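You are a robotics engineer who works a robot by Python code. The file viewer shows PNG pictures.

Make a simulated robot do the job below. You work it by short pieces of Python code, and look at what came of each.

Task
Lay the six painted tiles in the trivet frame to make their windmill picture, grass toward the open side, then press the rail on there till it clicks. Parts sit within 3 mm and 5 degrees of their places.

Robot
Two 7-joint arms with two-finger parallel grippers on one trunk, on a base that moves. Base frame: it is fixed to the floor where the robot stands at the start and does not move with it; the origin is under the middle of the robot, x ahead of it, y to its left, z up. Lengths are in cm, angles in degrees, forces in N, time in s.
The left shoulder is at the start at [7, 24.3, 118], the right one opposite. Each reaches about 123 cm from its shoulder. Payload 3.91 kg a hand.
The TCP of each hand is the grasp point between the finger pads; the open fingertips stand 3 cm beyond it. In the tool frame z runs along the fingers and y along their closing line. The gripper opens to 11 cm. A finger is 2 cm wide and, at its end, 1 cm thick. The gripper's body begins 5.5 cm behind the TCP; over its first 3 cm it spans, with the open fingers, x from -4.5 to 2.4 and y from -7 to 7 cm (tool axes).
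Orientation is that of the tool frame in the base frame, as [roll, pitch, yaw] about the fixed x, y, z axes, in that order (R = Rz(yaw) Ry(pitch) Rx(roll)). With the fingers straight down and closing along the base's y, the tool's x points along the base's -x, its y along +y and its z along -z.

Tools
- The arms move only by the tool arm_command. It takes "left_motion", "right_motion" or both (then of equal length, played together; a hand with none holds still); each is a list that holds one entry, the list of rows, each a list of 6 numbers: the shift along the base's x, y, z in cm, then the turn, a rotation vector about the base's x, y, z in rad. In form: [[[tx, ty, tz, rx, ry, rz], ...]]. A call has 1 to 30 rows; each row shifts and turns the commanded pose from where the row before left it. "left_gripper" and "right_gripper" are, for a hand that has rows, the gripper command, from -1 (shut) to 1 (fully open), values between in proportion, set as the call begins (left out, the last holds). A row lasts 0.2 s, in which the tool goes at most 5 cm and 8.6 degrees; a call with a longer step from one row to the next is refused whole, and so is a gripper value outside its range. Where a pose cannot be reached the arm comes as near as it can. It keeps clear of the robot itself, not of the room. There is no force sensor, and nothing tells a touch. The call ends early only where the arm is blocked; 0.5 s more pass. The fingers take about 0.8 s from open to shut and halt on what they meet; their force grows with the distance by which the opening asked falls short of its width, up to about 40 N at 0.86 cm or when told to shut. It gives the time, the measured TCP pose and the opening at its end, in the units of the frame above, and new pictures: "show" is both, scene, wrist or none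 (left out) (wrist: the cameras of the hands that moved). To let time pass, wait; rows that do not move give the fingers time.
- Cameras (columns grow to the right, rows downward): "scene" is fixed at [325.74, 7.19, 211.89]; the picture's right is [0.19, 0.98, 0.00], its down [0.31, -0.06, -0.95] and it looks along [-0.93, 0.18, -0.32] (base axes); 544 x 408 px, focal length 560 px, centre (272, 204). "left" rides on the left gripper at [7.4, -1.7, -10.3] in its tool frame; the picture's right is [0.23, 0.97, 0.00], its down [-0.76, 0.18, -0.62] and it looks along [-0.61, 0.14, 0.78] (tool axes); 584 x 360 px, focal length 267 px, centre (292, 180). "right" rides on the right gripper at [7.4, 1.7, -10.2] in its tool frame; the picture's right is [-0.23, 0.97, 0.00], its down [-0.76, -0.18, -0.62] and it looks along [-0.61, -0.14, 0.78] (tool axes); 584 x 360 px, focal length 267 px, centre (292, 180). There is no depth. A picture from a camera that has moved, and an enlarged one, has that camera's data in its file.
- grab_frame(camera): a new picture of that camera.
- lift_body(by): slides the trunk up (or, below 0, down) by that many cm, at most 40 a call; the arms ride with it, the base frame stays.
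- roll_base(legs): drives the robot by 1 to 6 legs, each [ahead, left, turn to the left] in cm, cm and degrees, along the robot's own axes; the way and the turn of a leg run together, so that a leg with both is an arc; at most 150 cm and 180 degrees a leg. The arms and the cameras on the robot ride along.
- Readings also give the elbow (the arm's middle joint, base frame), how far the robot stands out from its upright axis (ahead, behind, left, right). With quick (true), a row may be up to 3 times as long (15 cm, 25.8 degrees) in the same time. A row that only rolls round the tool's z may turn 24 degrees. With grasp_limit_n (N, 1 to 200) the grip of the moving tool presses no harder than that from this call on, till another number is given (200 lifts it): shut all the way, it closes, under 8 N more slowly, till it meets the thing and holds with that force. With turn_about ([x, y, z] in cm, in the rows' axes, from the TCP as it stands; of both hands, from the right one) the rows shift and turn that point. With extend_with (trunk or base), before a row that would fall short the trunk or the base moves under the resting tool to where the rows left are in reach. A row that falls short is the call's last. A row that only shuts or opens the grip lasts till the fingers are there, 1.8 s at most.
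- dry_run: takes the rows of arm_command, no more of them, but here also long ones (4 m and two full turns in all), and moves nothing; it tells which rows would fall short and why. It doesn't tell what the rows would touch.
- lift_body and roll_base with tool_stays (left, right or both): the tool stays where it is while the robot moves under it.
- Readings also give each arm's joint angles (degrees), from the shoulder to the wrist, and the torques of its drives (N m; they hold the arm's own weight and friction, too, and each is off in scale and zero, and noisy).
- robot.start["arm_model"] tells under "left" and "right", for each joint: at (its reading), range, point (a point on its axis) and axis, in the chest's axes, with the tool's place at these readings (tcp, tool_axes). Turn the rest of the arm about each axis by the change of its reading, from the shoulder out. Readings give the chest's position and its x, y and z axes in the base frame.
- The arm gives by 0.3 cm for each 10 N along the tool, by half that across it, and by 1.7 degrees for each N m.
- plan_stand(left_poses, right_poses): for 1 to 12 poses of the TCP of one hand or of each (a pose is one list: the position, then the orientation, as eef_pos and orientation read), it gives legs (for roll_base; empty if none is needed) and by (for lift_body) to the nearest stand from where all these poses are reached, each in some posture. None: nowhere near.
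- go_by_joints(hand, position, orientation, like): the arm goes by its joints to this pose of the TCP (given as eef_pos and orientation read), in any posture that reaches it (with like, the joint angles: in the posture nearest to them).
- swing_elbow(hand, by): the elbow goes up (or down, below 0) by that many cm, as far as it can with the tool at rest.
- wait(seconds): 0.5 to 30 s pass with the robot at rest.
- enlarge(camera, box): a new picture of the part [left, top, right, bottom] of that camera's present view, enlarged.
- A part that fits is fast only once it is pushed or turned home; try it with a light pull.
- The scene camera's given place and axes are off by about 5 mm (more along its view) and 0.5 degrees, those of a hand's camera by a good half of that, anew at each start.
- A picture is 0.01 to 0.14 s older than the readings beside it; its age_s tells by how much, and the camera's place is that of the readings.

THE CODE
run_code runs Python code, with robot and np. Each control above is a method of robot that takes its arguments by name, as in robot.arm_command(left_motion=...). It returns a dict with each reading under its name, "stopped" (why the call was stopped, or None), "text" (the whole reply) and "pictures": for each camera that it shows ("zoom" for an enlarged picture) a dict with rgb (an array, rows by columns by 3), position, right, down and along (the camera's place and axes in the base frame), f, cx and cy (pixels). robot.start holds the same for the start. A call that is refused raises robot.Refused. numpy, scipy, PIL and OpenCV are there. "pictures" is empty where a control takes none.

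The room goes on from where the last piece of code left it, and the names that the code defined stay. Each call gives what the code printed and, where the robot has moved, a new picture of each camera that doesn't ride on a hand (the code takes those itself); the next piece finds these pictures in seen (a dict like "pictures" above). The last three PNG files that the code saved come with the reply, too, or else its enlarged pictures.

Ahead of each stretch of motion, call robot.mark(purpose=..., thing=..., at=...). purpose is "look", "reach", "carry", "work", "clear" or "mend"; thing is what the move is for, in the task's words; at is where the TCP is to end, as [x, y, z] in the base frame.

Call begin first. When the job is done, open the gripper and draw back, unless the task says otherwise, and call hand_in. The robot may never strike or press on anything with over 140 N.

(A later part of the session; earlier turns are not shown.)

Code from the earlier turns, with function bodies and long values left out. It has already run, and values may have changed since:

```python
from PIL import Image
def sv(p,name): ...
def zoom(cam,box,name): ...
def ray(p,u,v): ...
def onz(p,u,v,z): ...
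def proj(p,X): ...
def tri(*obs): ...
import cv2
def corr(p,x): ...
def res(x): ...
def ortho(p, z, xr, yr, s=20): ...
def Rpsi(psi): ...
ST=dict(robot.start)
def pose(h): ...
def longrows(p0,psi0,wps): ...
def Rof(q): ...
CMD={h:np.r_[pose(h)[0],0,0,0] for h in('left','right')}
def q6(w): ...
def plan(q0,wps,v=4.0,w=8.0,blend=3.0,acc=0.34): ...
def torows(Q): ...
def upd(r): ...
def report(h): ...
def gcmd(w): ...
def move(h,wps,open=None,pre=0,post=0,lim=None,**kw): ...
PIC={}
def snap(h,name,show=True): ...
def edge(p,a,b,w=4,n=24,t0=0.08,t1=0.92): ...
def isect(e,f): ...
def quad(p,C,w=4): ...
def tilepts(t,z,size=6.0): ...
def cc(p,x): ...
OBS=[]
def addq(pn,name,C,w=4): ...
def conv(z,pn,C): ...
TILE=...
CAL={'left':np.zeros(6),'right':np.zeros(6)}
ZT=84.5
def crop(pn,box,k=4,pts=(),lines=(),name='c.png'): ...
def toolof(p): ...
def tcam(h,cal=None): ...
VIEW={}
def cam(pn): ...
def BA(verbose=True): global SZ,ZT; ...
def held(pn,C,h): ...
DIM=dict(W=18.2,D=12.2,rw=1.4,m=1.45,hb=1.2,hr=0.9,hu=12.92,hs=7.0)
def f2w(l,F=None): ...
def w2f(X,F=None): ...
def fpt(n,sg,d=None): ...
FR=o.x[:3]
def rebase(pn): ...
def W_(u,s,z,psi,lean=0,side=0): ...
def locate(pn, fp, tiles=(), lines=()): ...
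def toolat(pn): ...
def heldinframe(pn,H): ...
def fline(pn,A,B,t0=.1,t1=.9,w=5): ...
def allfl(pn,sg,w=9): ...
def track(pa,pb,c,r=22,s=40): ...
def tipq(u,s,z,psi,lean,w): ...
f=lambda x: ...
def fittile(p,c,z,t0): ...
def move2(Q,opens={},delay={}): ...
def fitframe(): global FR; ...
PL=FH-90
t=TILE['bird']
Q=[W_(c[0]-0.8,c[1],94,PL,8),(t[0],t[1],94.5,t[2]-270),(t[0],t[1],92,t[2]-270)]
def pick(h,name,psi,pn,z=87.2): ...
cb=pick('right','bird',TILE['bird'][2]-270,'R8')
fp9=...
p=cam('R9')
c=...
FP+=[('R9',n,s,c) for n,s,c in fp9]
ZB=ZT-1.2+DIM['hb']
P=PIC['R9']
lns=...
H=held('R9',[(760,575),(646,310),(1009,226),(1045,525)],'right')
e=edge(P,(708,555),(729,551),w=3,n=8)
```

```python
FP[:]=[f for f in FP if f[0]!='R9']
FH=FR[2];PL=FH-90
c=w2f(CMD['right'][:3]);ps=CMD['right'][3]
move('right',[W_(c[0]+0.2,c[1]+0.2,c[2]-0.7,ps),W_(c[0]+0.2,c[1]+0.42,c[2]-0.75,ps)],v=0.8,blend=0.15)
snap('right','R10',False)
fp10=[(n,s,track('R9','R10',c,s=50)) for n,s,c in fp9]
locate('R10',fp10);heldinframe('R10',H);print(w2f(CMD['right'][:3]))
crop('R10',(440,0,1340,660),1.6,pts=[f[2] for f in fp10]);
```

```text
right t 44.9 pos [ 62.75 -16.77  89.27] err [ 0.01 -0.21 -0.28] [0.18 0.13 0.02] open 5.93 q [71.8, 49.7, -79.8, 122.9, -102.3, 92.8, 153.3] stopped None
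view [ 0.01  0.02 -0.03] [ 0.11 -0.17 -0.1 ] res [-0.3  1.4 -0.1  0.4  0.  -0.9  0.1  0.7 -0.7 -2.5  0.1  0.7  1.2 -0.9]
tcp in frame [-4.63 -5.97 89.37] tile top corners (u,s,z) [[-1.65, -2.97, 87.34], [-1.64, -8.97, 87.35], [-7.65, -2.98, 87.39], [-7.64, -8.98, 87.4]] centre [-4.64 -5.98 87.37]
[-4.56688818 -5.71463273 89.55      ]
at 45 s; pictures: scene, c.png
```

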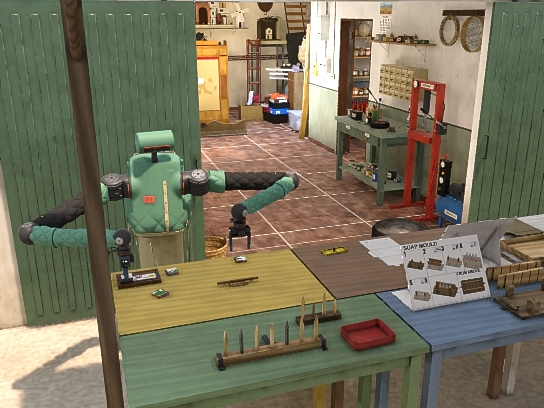

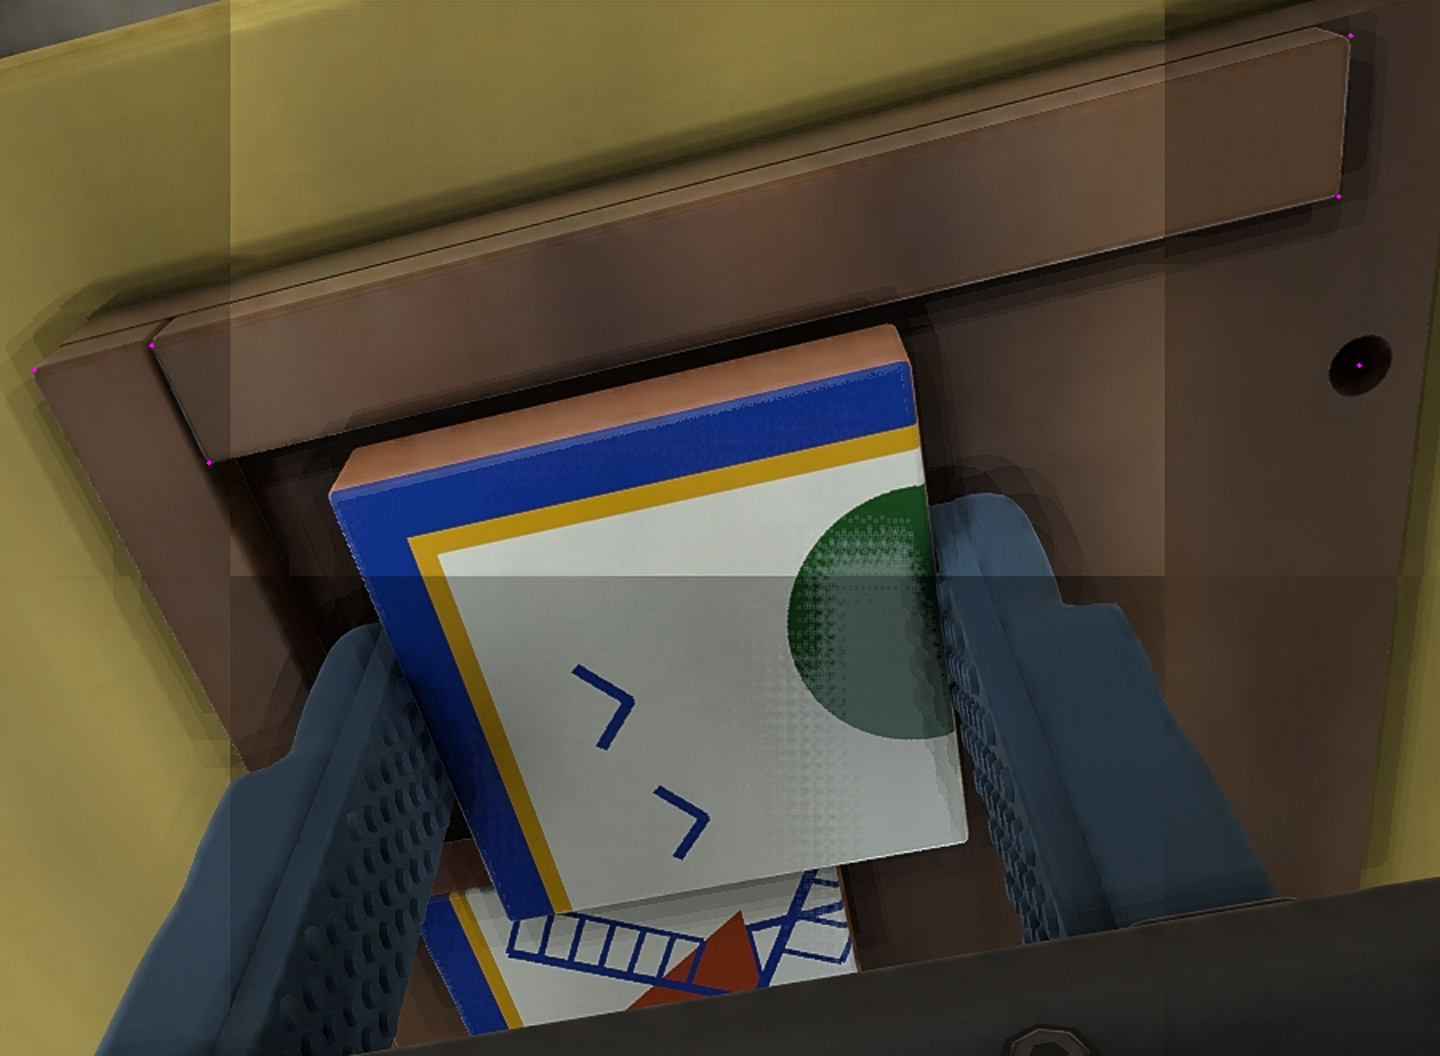

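```python
c=w2f(CMD['right'][:3])
move('right',[W_(c[0],c[1]-0.02,c[2]-1.04,ps)],v=0.8)
snap('right','R11',False)
def autofp(pa,pb,fp):
    out=[]
    for n,s,c in fp:
        X=f2w(fpt(n,s));d=proj(cc(PIC[pb],CAL[PIC[pb]['hand']]+VIEW[pa]),X)-proj(cam(pa),X)
        A=cv2.copyMakeBorder(cv2.cvtColor(PIC[pa]['rgb'],cv2.COLOR_RGB2GRAY).astype(np.float32),200,200,200,200,cv2.BORDER_REPLICATE);B=cv2.copyMakeBorder(cv2.cvtColor(PIC[pb]['rgb'],cv2.COLOR_RGB2GRAY).astype(np.float32),200,200,200,200,cv2.BORDER_REPLICATE)
        r,S_=20,25;x,y=int(c[0])+200,int(c[1])+200;dx,dy=int(d[0]),int(d[1])
        if not(10<c[0]+dx<1740 and 10<c[1]+dy<700):continue
        m=cv2.matchTemplate(B[y+dy-r-S_:y+dy+r+S_,x+dx-r-S_:x+dx+r+S_],A[y-r:y+r,x-r:x+r],cv2.TM_CCOEFF_NORMED)
        j,i=np.unravel_index(m[1:-1,1:-1].argmax(),m[1:-1,1:-1].shape);j+=1;i+=1;sub=lambda a,b,c:0.5*(a-c)/(a-2*b+c)
        if m[j,i]>0.6:out.append((n,s,np.array(c)+[dx+i-S_+sub(*m[j,i-1:i+2]),dy+j-S_+sub(*m[j-1:j+2,i])]))
    return out
fp11=autofp('R10','R11',fp10)
H=held('R11',[(760,575),(646,310),(1009,226),(1045,525)],'right')
locate('R11',fp11);heldinframe('R11',H);print(w2f(CMD['right'][:3]))
crop('R11',(400,0,1400,660),1.4,pts=[f[2] for f in fp11]);
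```

```text
right t 45.8 pos [ 62.78 -16.61  88.37] err [ 0.04 -0.03 -0.14] [0.18 0.13 0.02] open 5.93 q [71.1, 49.6, -80.2, 122.7, -103.1, 92.3, 153.3] stopped None
held [ 0.01  0.    2.   -0.06  0.12  0.03] res [ 0.4  0.2 -0.2 -0.3  0.   0.2 -0.2 -0.1 -0.   0.1]
view [0.01 0.07 0.07] [ 0.21 -0.17  0.02] res [-0.3  1.1 -0.5 -0.4  0.4  0.4 -0.6 -2.2  0.2  0.5  1.4 -0.3]
tcp in frame [-4.69 -5.87 88.39] tile top corners (u,s,z) [[-1.69, -2.88, 86.38], [-1.7, -8.88, 86.39], [-7.69, -2.88, 86.39], [-7.7, -8.88, 86.4]] centre [-4.69 -5.88 86.39]
[-4.56688818 -5.73463273 88.51      ]
at 46 s; pictures: scene, c.png
```

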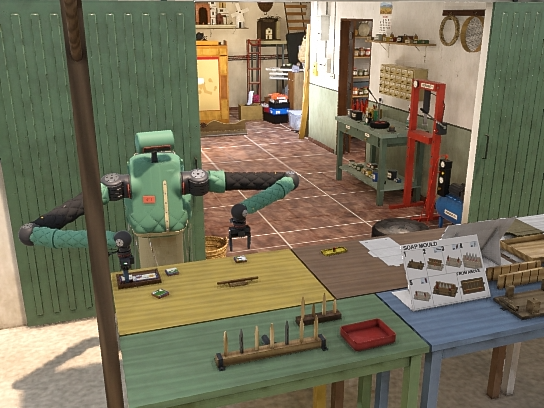

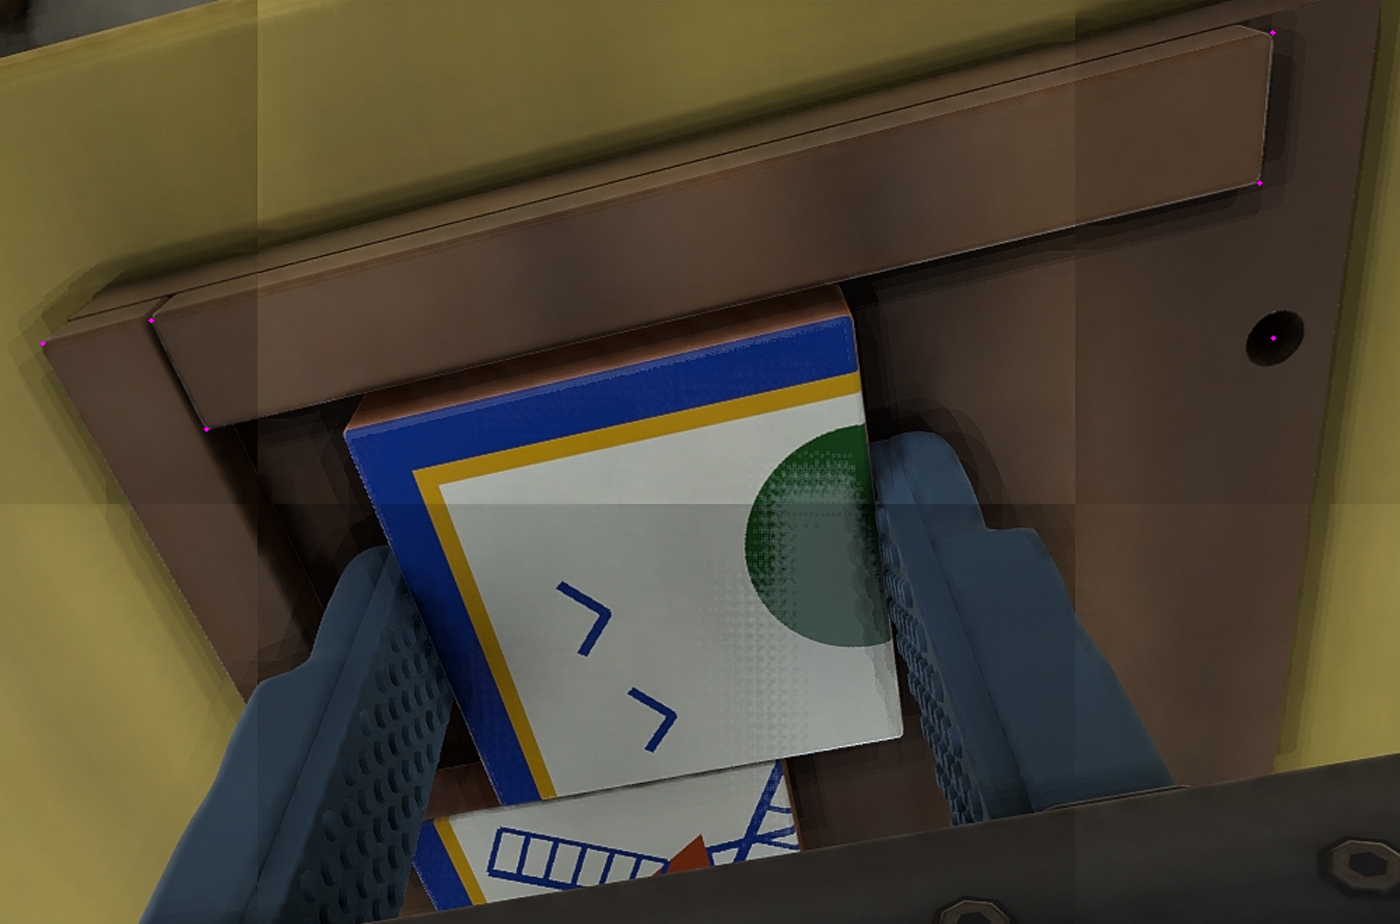

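```python
c=w2f(CMD['right'][:3])
move('right',[],open=6.6,post=1)
robot.mark(purpose='work',thing='birds tile',at=f2w([-3.2,-6,89]).tolist())
move('right',[tipq(c[0]-3.3,c[1]-0.05,ZB+0.6,ps,10,6.6),tipq(-6.02,c[1]-0.08,ZB+0.6,ps,10,6.6)],v=0.9,w=5,blend=0.3,acc=.5)
p=snap('right','R12');
```

```text
right t 46.7 pos [ 62.76 -16.63  88.47] err [ 0.02 -0.05 -0.04] [0.07 0.21 0.02] open 6.65 q [71.1, 49.6, -80.2, 122.7, -103.0, 92.4, 153.3] stopped None
right t 47.9 pos [ 64.04 -16.57  89.3 ] err [ 0.03 -0.1   0.01] [-0.32  0.05  0.11] open 6.65 q [70.7, 50.8, -79.6, 125.5, -112.0, 88.9, 154.5] stopped None
at 48 s; pictures: scene, R12.png
```

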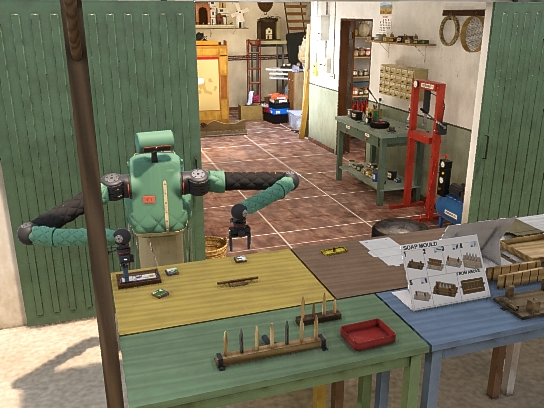

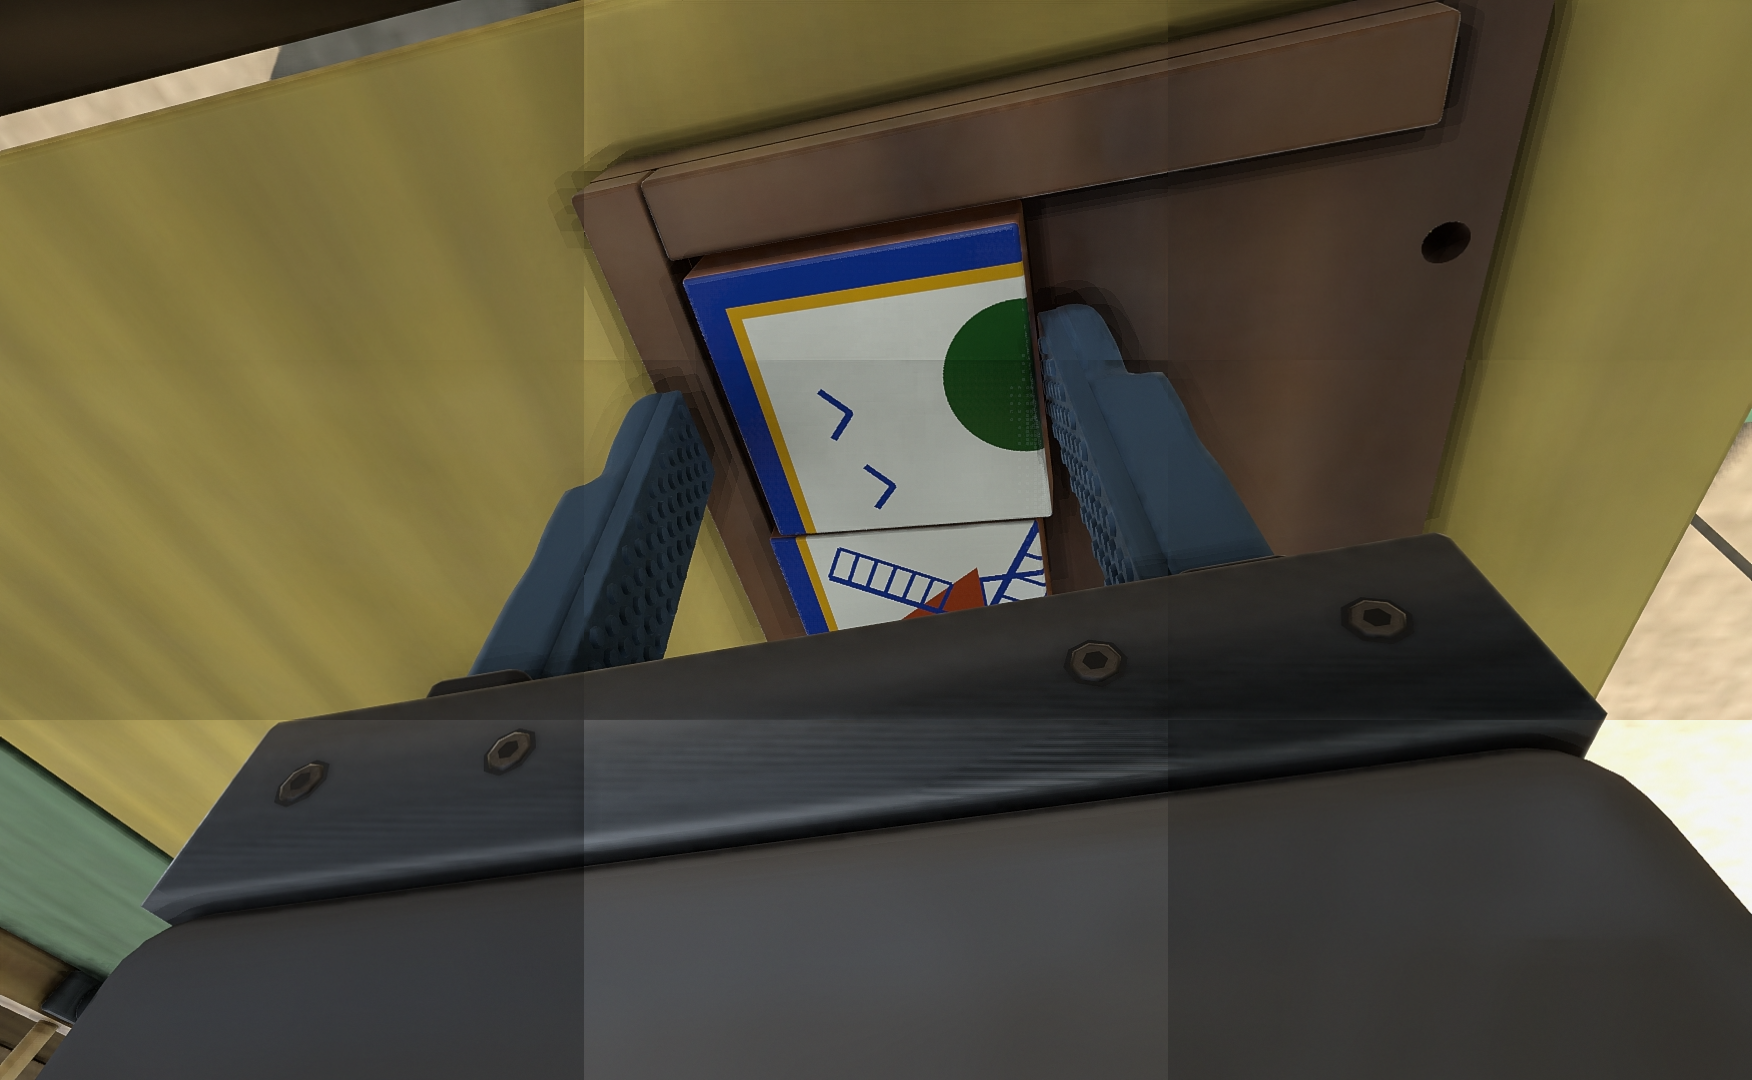

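```python
c=w2f(CMD['right'][:3]);t=TILE['tree']
robot.mark(purpose='reach',thing='tree tile',at=[t[0],t[1],87.2])
move('right',[W_(c[0]-0.8,c[1],94,ps,8),(t[0],t[1],94.5,t[2]-90),(t[0],t[1],92,t[2]-90)],open=8.4,blend=[2.5,2])
snap('right','R13');
```

```text
right t 50.4 pos [79.19 -0.31 91.85] err [ 0.03 -0.12 -0.15] [ 0.14 -0.02  0.18] open 8.41 q [78.2, 26.8, -81.2, 95.7, -100.5, 93.9, 119.7] stopped None
at 50 s; pictures: scene, R13.png
```

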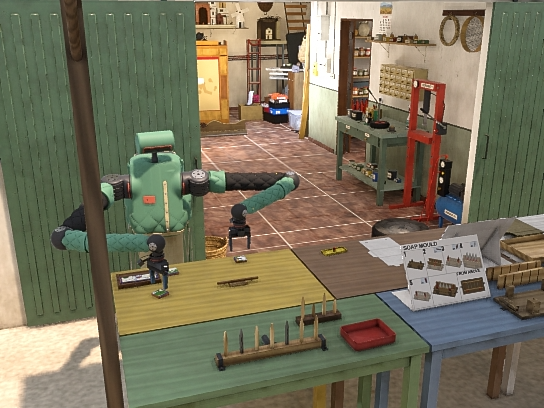

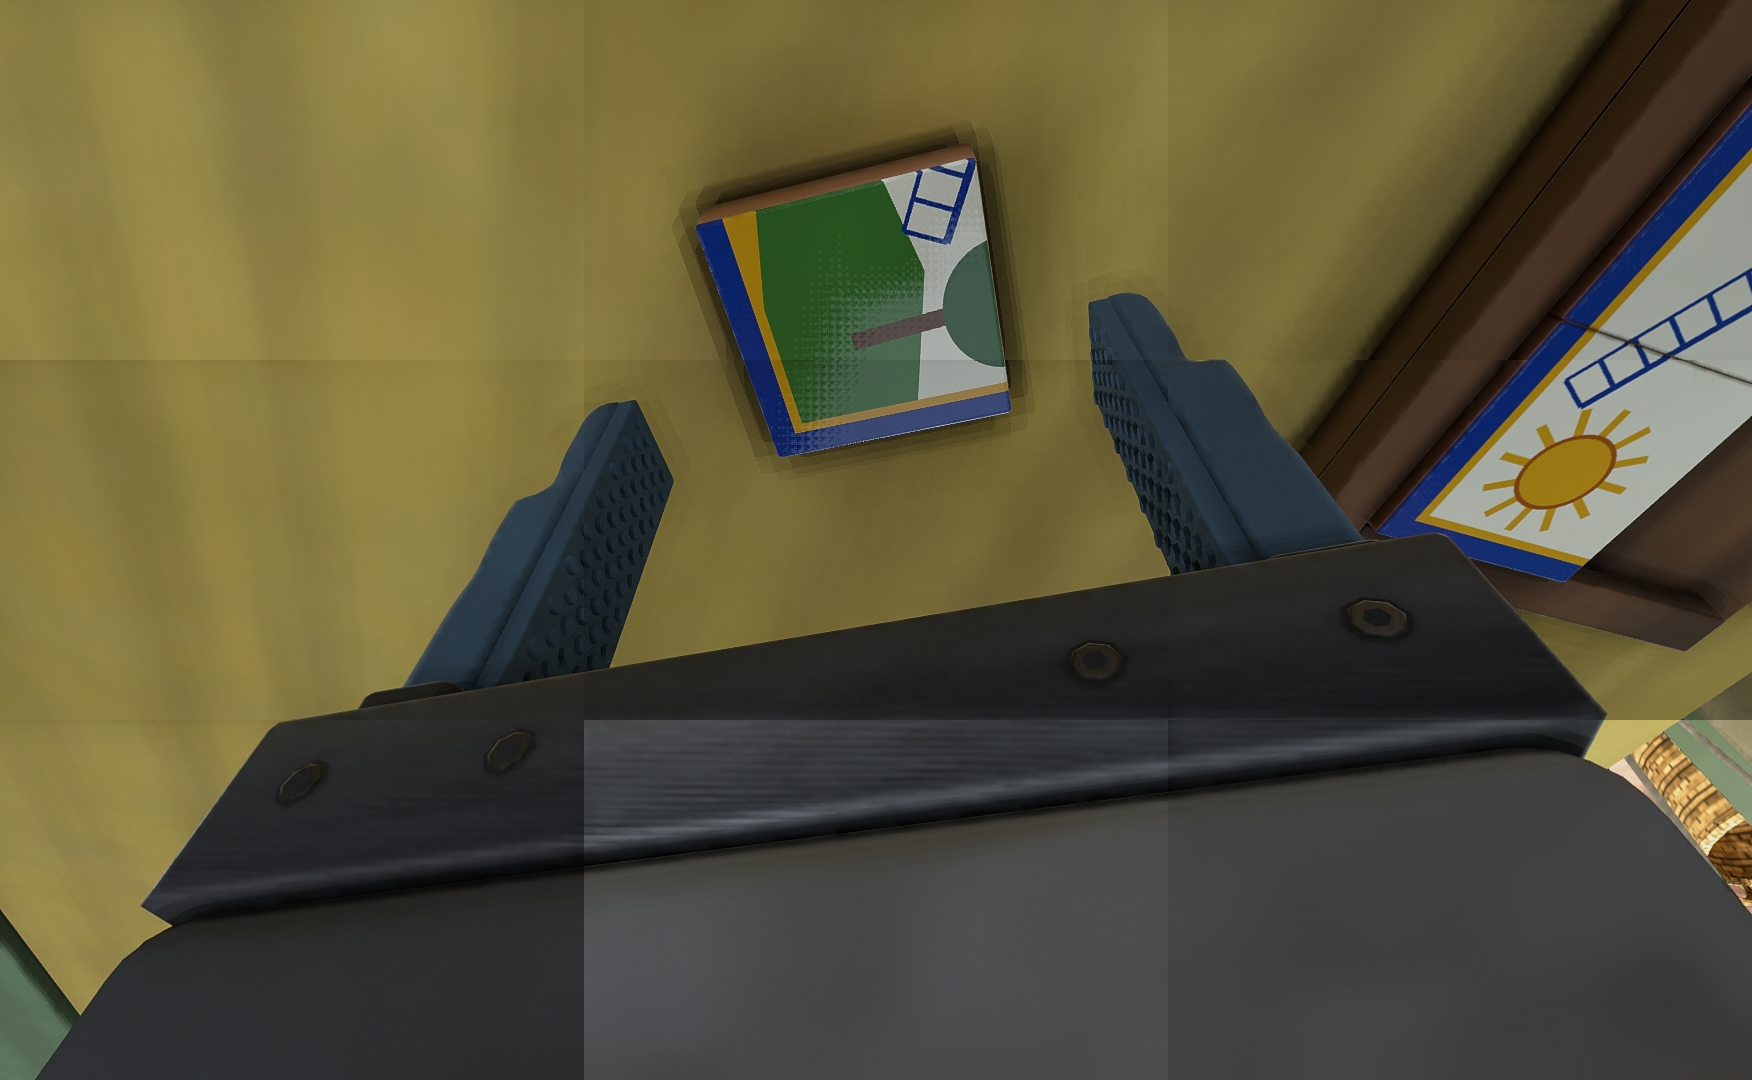

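```python
addq('R13','tree',[(975,158),(1011,411),(780,457),(696,225)])
BA()
p=cam('R13');print('frame corner',(w2f(onz(p,1686,651,ZB))-fpt('bn',1)).round(2),'sun',w2f(onz(p,1377,531,ZB+1.2)).round(2),w2f(onz(p,1573,582,ZB+1.2)).round(2))
ct=pick('right','tree',TILE['tree'][2]-90,'R14',z=87.35)
if ct is not None:
    robot.mark(purpose='carry',thing='tree tile',at=f2w([-10.8,-6.1,88.4]).tolist())
    c=CMD['right']
    move('right',[(c[0],c[1],93.5,c[3]),W_(-10.8,-5.5,93.5,PL),W_(-10.8,-5.5,90.5,PL)],blend=[3,2])
    snap('right','R15')
```

```text
R13 tree [[975.5, 156.5], [1012.7, 412.5], [779.0, 458.7], [693.8, 225.6]]
L [-0.02  0.09 -0.32] [ 0.04 -0.06 -0.52] [0.03 0.07 0.1 ] R [-0.15  0.06 -0.17] [ 0.22  0.34 -0.25] [0.03 0.07 0.1 ]
ZT,size,fw,fy,fz [85.175  5.978  0.969  0.099  3.08 ] [0.109 0.009 0.012 0.023 0.096] cost 35.9
{'bird': [74.58, 9.59, 177.02], 'mb': [47.43, 42.86, 96.75], 'mt': [102.36, -5.13, -30.97], 'sheep': [55.94, 5.92, -164.61], 'sun': [61.55, 35.3, 139.98], 'sun2': [58.47, 29.31, 139.2], 'tree': [79.18, -0.16, -141.97]}
{'railA': [76.12, 27.33, 86.06], 'railB': [77.3, 27.53, 86.28]}
big residuals {('R0', 'tree'): [0.3, -0.6, -0.6, 0.1, 0.2, 0.2, 1.5, -1.0]}
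frame corner [ 0.14  0.57 -0.03] sun [ 0.17  9.16 86.33] [-6.02  9.13 86.33]
right t 51.5 pos [79.16 -0.25 87.28] err [-0.02 -0.09 -0.07] [ 0.14 -0.02  0.07] open 8.41 q [75.7, 26.6, -82.6, 94.8, -103.0, 91.4, 119.2] stopped None
held [ 0.01 -0.07  2.2  -0.23  0.21 -0.18] res [ 0.1 -0.1 -0.3  0.1  0.2 -0.  -0.   0.  -0.1  0.1]
right t 53.2 pos [79.17 -0.27 87.32] err [-0.01 -0.11 -0.03] [-0.14  0.02 -0.03] open 5.96 q [75.8, 26.5, -82.7, 94.7, -102.9, 91.7, 119.2] stopped None
right t 58.2 pos [ 56.49 -17.26  90.48] err [-0.05  0.01 -0.02] [-0.23  0.17 -0.21] open 5.96 q [78.2, 53.3, -87.6, 131.1, -100.3, 89.4, -20.6] stopped None
at 58 s; pictures: scene, R15.png
```

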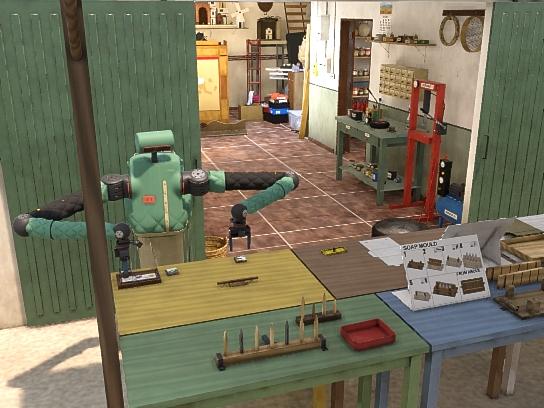

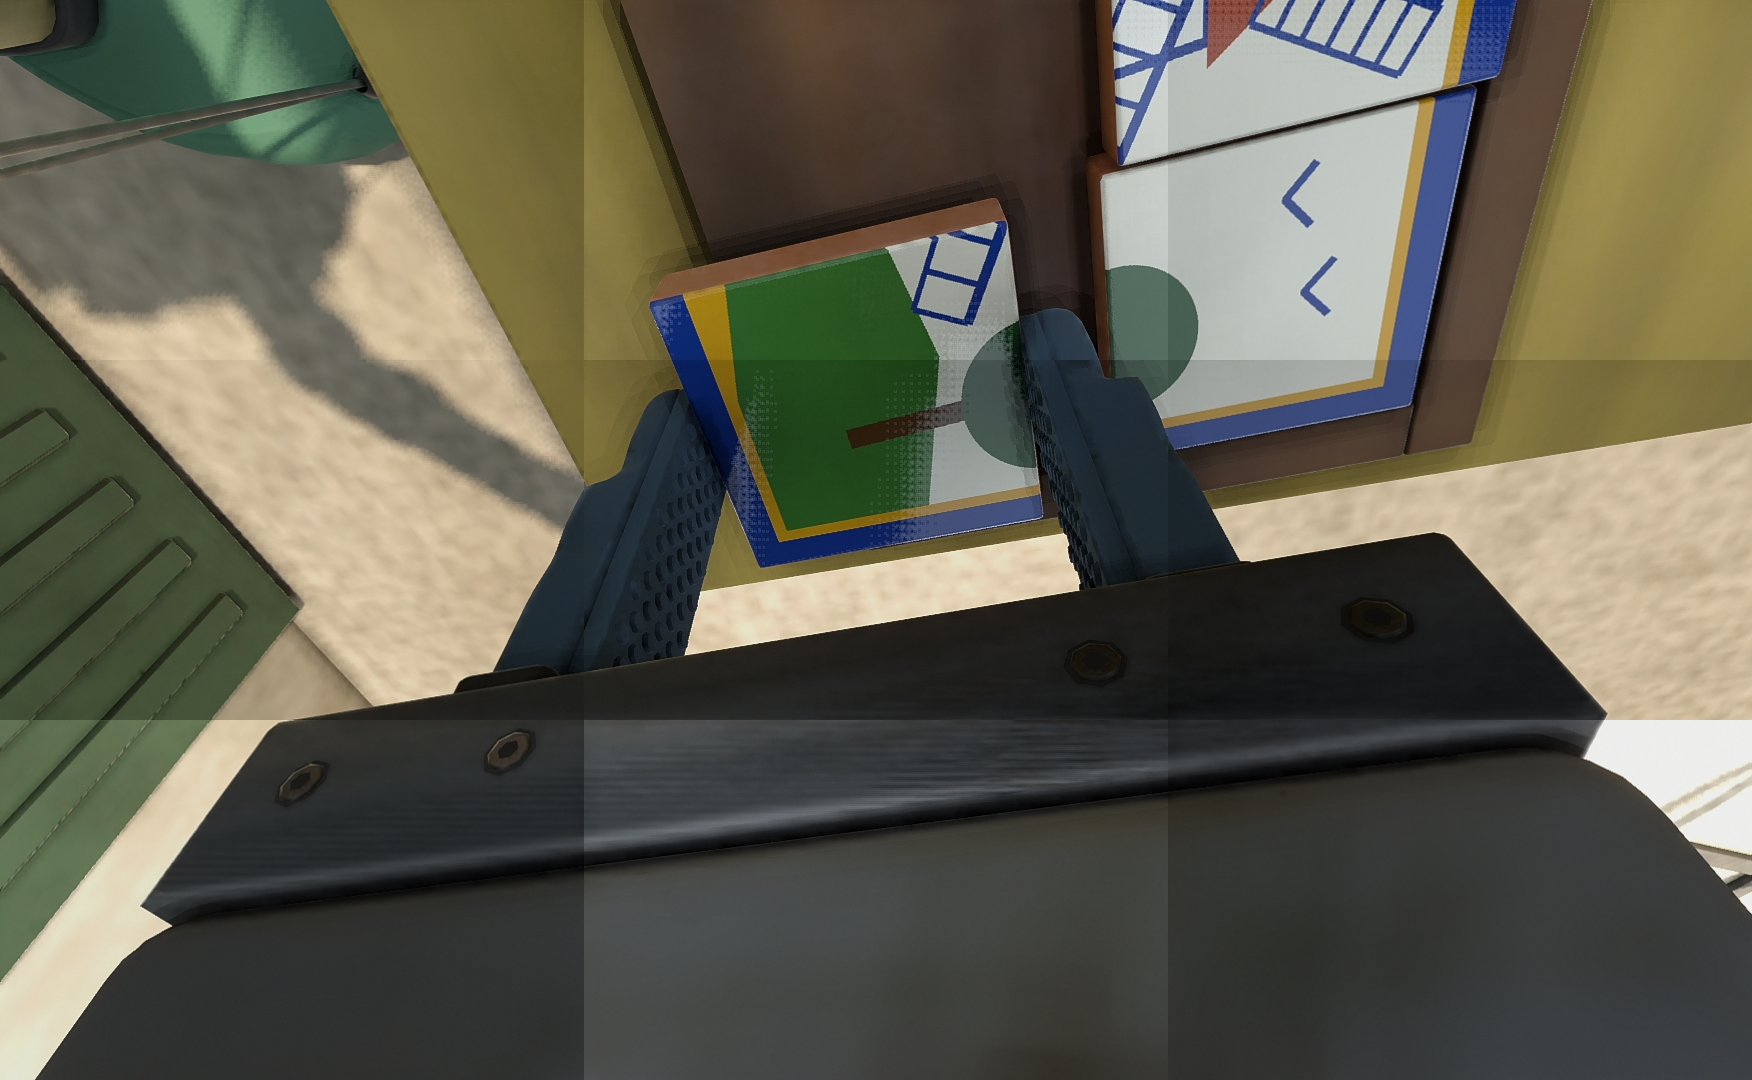

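```python
ZB=ZT-1.2+DIM['hb'];ZR=ZB+1.2;zr=fpt('fo',1)[2];P=PIC['R15']
MT=np.array([[0.02,-2.9,ZR],[-5.96,-2.9,ZR]])
ea=edge(P,(1516,2),(1500,76),w=3);eb=edge(P,(1500,75),(1120,164),w=2.5);ec=edge(P,(1120,164),(1112,2),w=3);cs=np.array([isect(ea,eb),isect(eb,ec)])
def lines15(P,a,b,c): return [(fpt('fo',1),fpt('fo',-1),edge(P,*a,w=3)),(fpt('bn',1),fpt('bn',-1),edge(P,*b,w=3)),(fpt('rno',-1),fpt('rfo',-1),edge(P,*c,w=3))]
lns=lines15(P,((1592,5),(1473,440)),((622,3),(707,248)),((1215,489),(1400,456)))
fp15=[('fo',-1,(1472,443)),('rfo',-1,(1406,455))]
locate('R15',fp15,tiles=[(f2w(MT),cs)],lines=lns)
H=held('R15',[(1006,220),(1043,518),(760,568),(650,302)],'right');heldinframe('R15',H);print(w2f(CMD['right'][:3]))
print('bird',[w2f(onz(cam('R15'),*u,ZR)).round(2).tolist() for u in[(1476,85),(1412,404),(1175,449),(1101,176)]],'mt',[w2f(onz(cam('R15'),*u,ZR)).round(2).tolist() for u in cs])
```

```text
view [-0.19  0.06  0.33] [-0.21  0.1   0.12] res [-0.7 -0.1 -1.1  0.1  0.1  0.7  0.1  1.6 -2.1 -0.7 -0.7 -2.8 -1.4 -0.2]
held [ 0.01  0.01  2.27 -0.37  0.09 -0.1 ] res [-0.1  0.2  0.2 -0.2 -0.   0.2 -0.  -0.2 -0.2  0. ]
tcp in frame [-11.06  -5.72  90.34] tile top corners (u,s,z) [[-8.03, -2.75, 88.07], [-8.07, -8.75, 88.11], [-14.03, -2.71, 88.02], [-14.07, -8.71, 88.06]] centre [-11.05  -5.73  88.07]
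[-10.8  -5.5  90.5]
bird [[-0.3, -2.99, 86.36], [-0.26, -8.95, 86.36], [-5.01, -8.93, 86.36], [-6.23, -2.99, 86.36]] mt [[0.04, -2.94, 86.36], [-5.94, -2.91, 86.36]]
at 58 s; pictures: none, as the robot has not moved
```

```python
c=w2f(CMD['right'][:3]);ps=CMD['right'][3]+0.3
move('right',[W_(c[0],c[1]-0.12,c[2]-1.6,ps),W_(c[0],c[1]-0.47,c[2]-1.68,ps)],v=1.2,blend=0.3)
snap('right','R16');
```

```text
right t 59.5 pos [ 56.55 -17.81  88.72] err [-0.06 -0.08 -0.1 ] [ 0.31 -0.05 -0.21] open 5.96 q [76.8, 53.9, -88.1, 130.8, -101.9, 88.0, -21.9] stopped None
at 60 s; pictures: scene, R16.png
```

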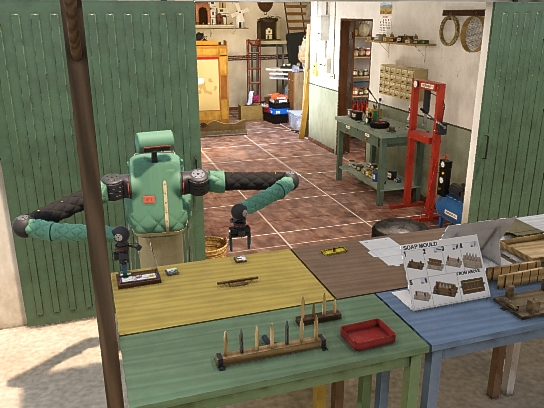

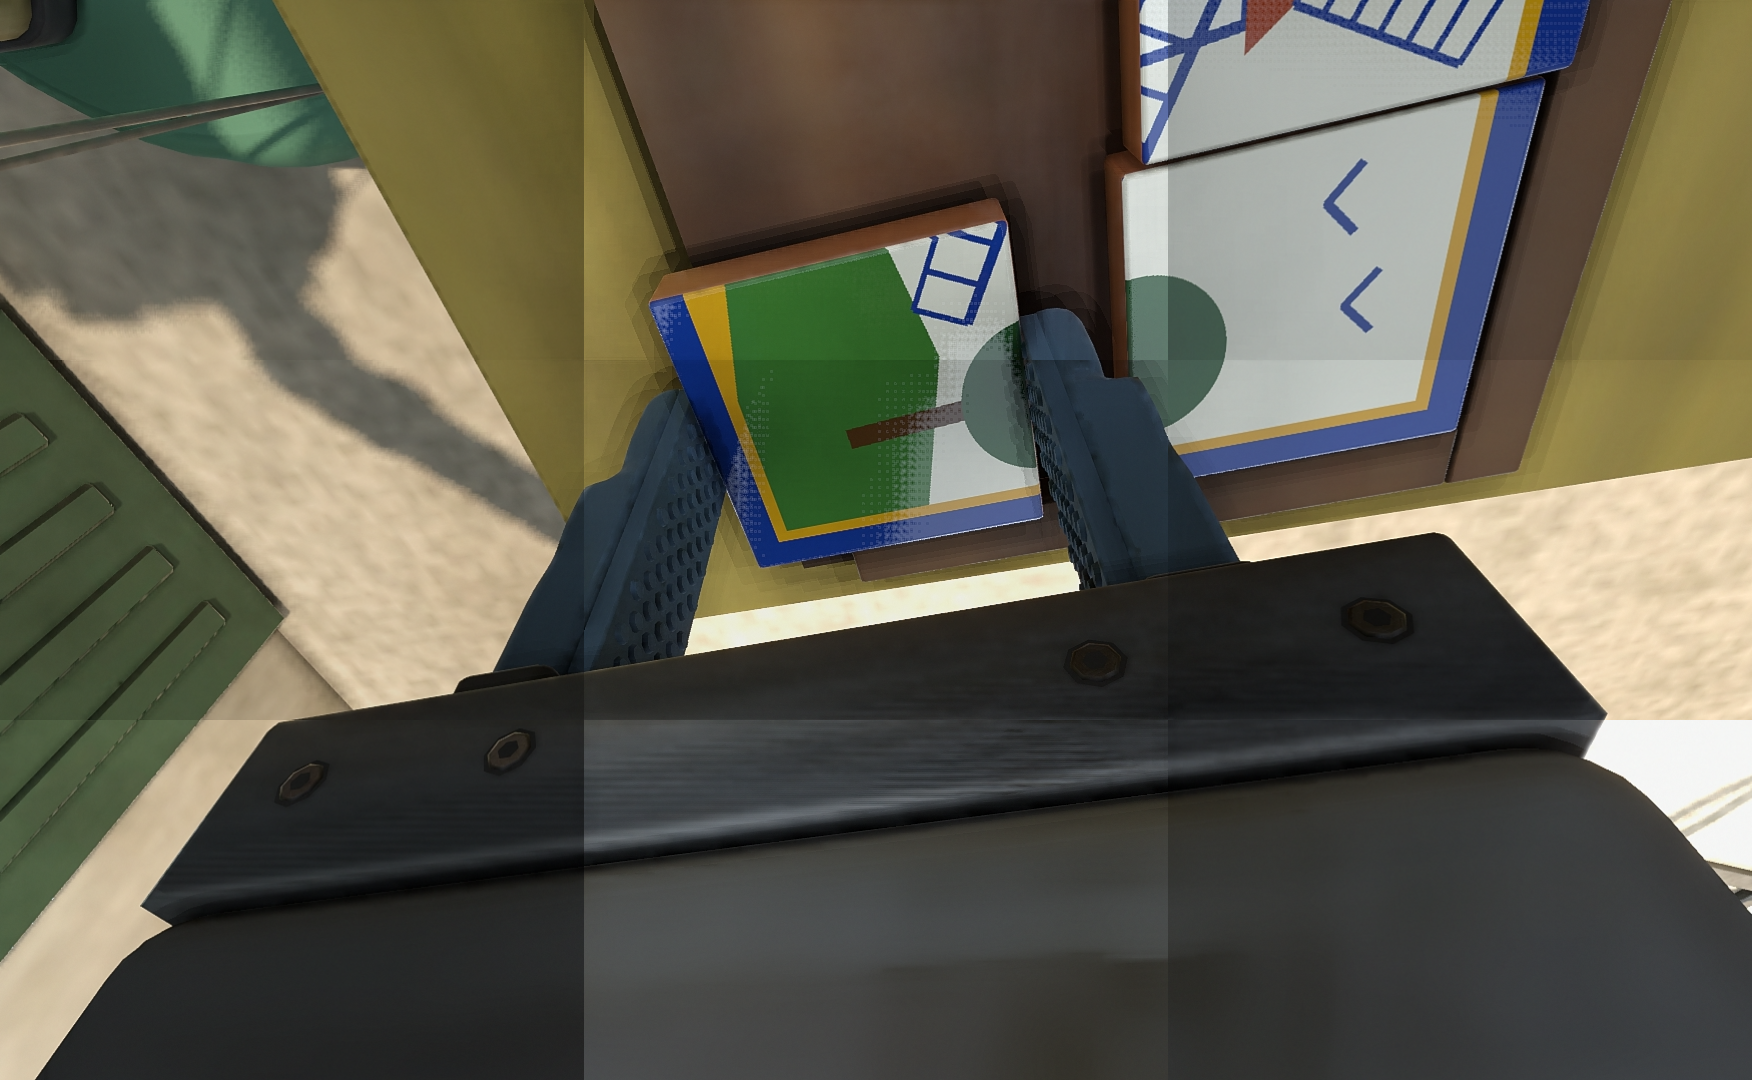

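```python
P=PIC['R16']
ea=edge(P,(1589,2),(1572,66),w=3);eb=edge(P,(1572,66),(1145,164),w=2.5);ec=edge(P,(1145,164),(1140,2),w=3);cs=np.array([isect(ea,eb),isect(eb,ec)])
lns=lines15(P,((1668,5),(1520,465)),((596,3),(686,252)),((1228,520),(1442,484)))+[(fpt('rno',-1),fpt('rfo',-1),edge(P,(865,580),(1060,547),w=3))]
fp16=[('fo',-1,(1518,470)),('rfo',-1,(1447,483)),('rno',-1,(862,581))]
locate('R16',fp16,tiles=[(f2w(MT),cs)],lines=lns)
H=held('R16',[(1006,220),(1043,518),(760,568),(650,302)],'right');heldinframe('R16',H);print(w2f(CMD['right'][:3]))
print('bird',[w2f(onz(cam('R16'),*u,ZR)).round(2).tolist() for u in[(1545,77),(1456,430),(1198,477),(1122,177)]],'mt',[w2f(onz(cam('R16'),*u,ZR)).round(2).tolist() for u in cs])
```

```text
view [-0.36 -0.09  0.05] [-0.06  0.01  0.15] res [-0.7  0.7 -2.4  0.1  1.7  1.1  0.7 -0.3  0.4  1.2 -0.8 -0.1 -0.8 -0.6 -0.7 -4.4 -3.4 -2.4]
held [ 0.01  0.01  2.26 -0.26  0.03 -0.13] res [-0.1  0.1  0.4 -0.1 -0.4 -0.   0.1  0.  -0.1  0. ]
tcp in frame [-11.02  -6.23  88.79] tile top corners (u,s,z) [[-8.03, -3.21, 86.55], [-8.0, -9.21, 86.54], [-14.02, -3.24, 86.51], [-14.0, -9.24, 86.51]] centre [-11.01  -6.22  86.53]
[-10.8   -5.97  88.82]
bird [[-0.29, -3.02, 86.36], [-0.25, -8.98, 86.36], [-4.95, -9.0, 86.36], [-6.21, -3.04, 86.36]] mt [[0.05, -2.96, 86.36], [-5.91, -2.95, 86.36]]
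at 60 s; pictures: none, as the robot has not moved
```

```python
c=w2f(CMD['right'][:3])
move('right',[W_(c[0],c[1],c[2]-0.16,ps)],v=1)
move('right',[],open=6.6,post=1)
robot.mark(purpose='work',thing='tree tile',at=f2w([-9.2,-6.1,89]).tolist())
move('right',[tipq(c[0]-3.3,c[1],ZB+0.55,ps,10,6.6),tipq(-11.68,c[1],ZB+0.55,ps,10,6.6)],v=0.9,w=5,blend=0.3,acc=.5)
p=snap('right','R17');
```

```text
right t 60.0 pos [ 56.59 -17.79  88.67] err [-0.02 -0.06  0.01] [ 0.3   0.05 -0.21] open 5.96 q [77.5, 53.9, -88.9, 130.6, -101.8, 87.6, -21.8] stopped None
right t 61.0 pos [ 56.55 -17.78  88.63] err [-0.06 -0.05 -0.03] [ 0.08  0.11 -0.21] open 6.84 q [77.5, 53.8, -88.9, 130.6, -101.8, 87.7, -21.8] stopped None
right t 62.7 pos [ 58.34 -17.62  89.26] err [-0.1  -0.16 -0.01] [-0.12  0.49 -0.  ] open 6.69 q [77.1, 54.6, -88.4, 132.4, -110.8, 85.0, -20.3] stopped None
at 63 s; pictures: scene, R17.png
```

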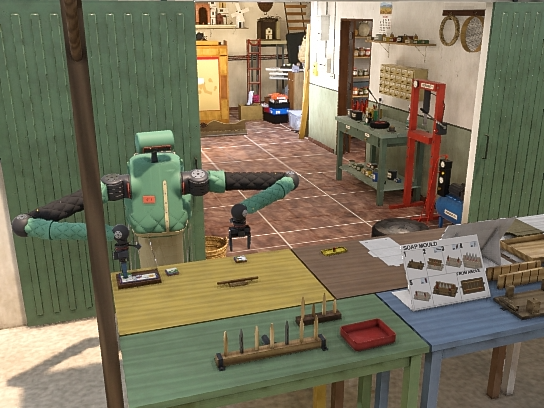

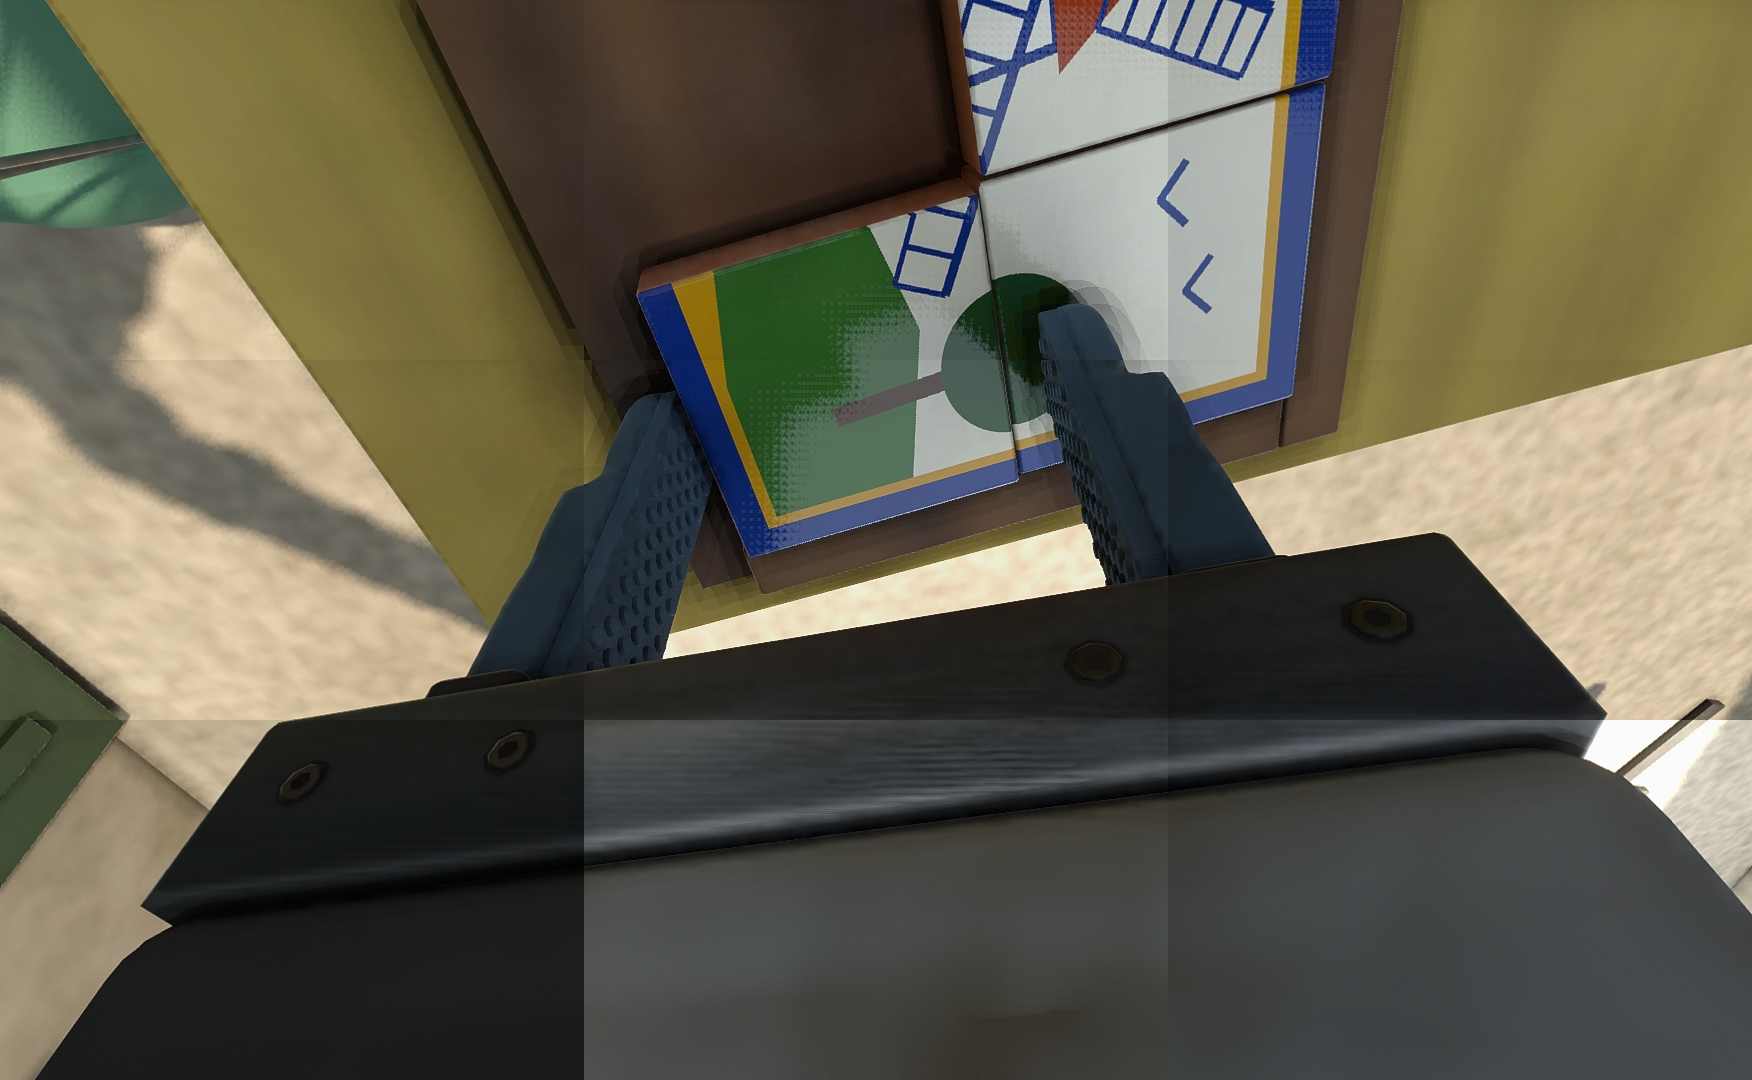

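```python
P=PIC['R17']
ea=edge(P,(1340,2),(1330,77),w=3);eb=edge(P,(1330,77),(985,175),w=2.5);ec=edge(P,(985,175),(959,2),w=3);cs=np.array([isect(ea,eb),isect(eb,ec)])
lns=lines15(P,((1403,5),(1338,428)),((418,3),(620,410)),((1222,465),(1277,448)))+[(fpt('rno',-1),fpt('rfo',-1),edge(P,(768,594),(1075,506),w=3))]
fp17=[('fo',-1,(1337,432)),('rfo',-1,(1280,447)),('rno',-1,(765,595)),('bn',-1,(703,588))]
locate('R17',fp17,tiles=[(f2w(MT),cs)],lines=lns)
def show(pn,C,z=None): return [w2f(onz(cam(pn),*u,z or ZR)).round(2)[:2].tolist() for u in C]
print('mt',show('R17',cs));print('bird',show('R17',quad(P,[(1324,84),(1291,396),(1021,474),(980,183)],3)));print('tree',show('R17',quad(P,[(977,195),(1018,481),(752,557),(638,294)],3)))
a=crop('R17',(900,130,1060,290),4,name=None);b=crop('R17',(1240,30,1400,190),4,name=None);Image.fromarray(np.hstack([a,b])).save('c.png')
```

```text
view [-0.23  0.05  0.05] [-0.07  0.11  0.1 ] res [-0.5 -0.5 -1.5  1.2 -0.6  0.5  1.3 -0.6  0.7 -0.5  0.3  1.6 -0.4 -0.4 -1.9 -1.3 -1.  -2.9 -2.8 -1.6]
mt [[0.04, -2.95], [-5.92, -2.94]]
bird [[-0.02, -3.01], [0.0, -9.0], [-6.01, -8.99], [-5.98, -3.01]]
tree [[-6.03, -3.17], [-5.98, -9.16], [-11.97, -9.16], [-11.99, -3.19]]
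at 63 s; pictures: c.png
```

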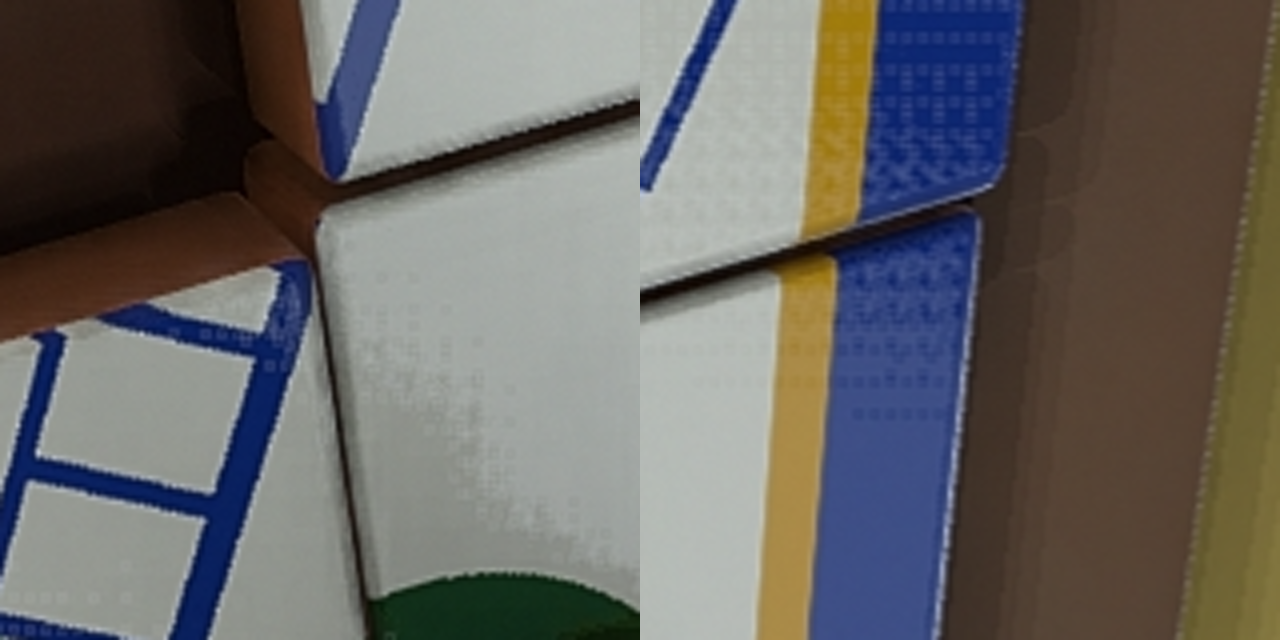

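```python
c=w2f(CMD['right'][:3]);t=TILE['sheep'];pp=t[2]+90
w=f2w([-10.8,6,88.5])
r=robot.dry_run(right_motion=[torows(np.array([CMD['right'],q6((t[0],t[1],93,pp)),q6((t[0],t[1],87.3,pp)),q6((w[0],w[1],93,-170)),q6((w[0],w[1],93,PL-180)),q6((w[0],w[1],88.4,PL-180)),tipq(-11.7,6,ZB+.5,PL-180,10,6.6)]))]);print(r['text'])
robot.mark(purpose='reach',thing='sheep tile',at=[t[0],t[1],87.3])
move('right',[W_(c[0]-0.8,c[1],94,ps,8),(t[0],t[1],94.5,pp),(t[0],t[1],92,pp)],open=8.4,blend=[2.5,2])
snap('right','R18');
```

```text
every row is in reach
right t 65.2 pos [55.7   5.78 91.99] err [-0.24 -0.14 -0.01] [ 0.03 -0.1  -0.39] open 8.36 q [80.9, 25.9, -88.4, 122.4, -98.7, 92.2, -8.9] stopped None
at 65 s; pictures: scene, R18.png
```

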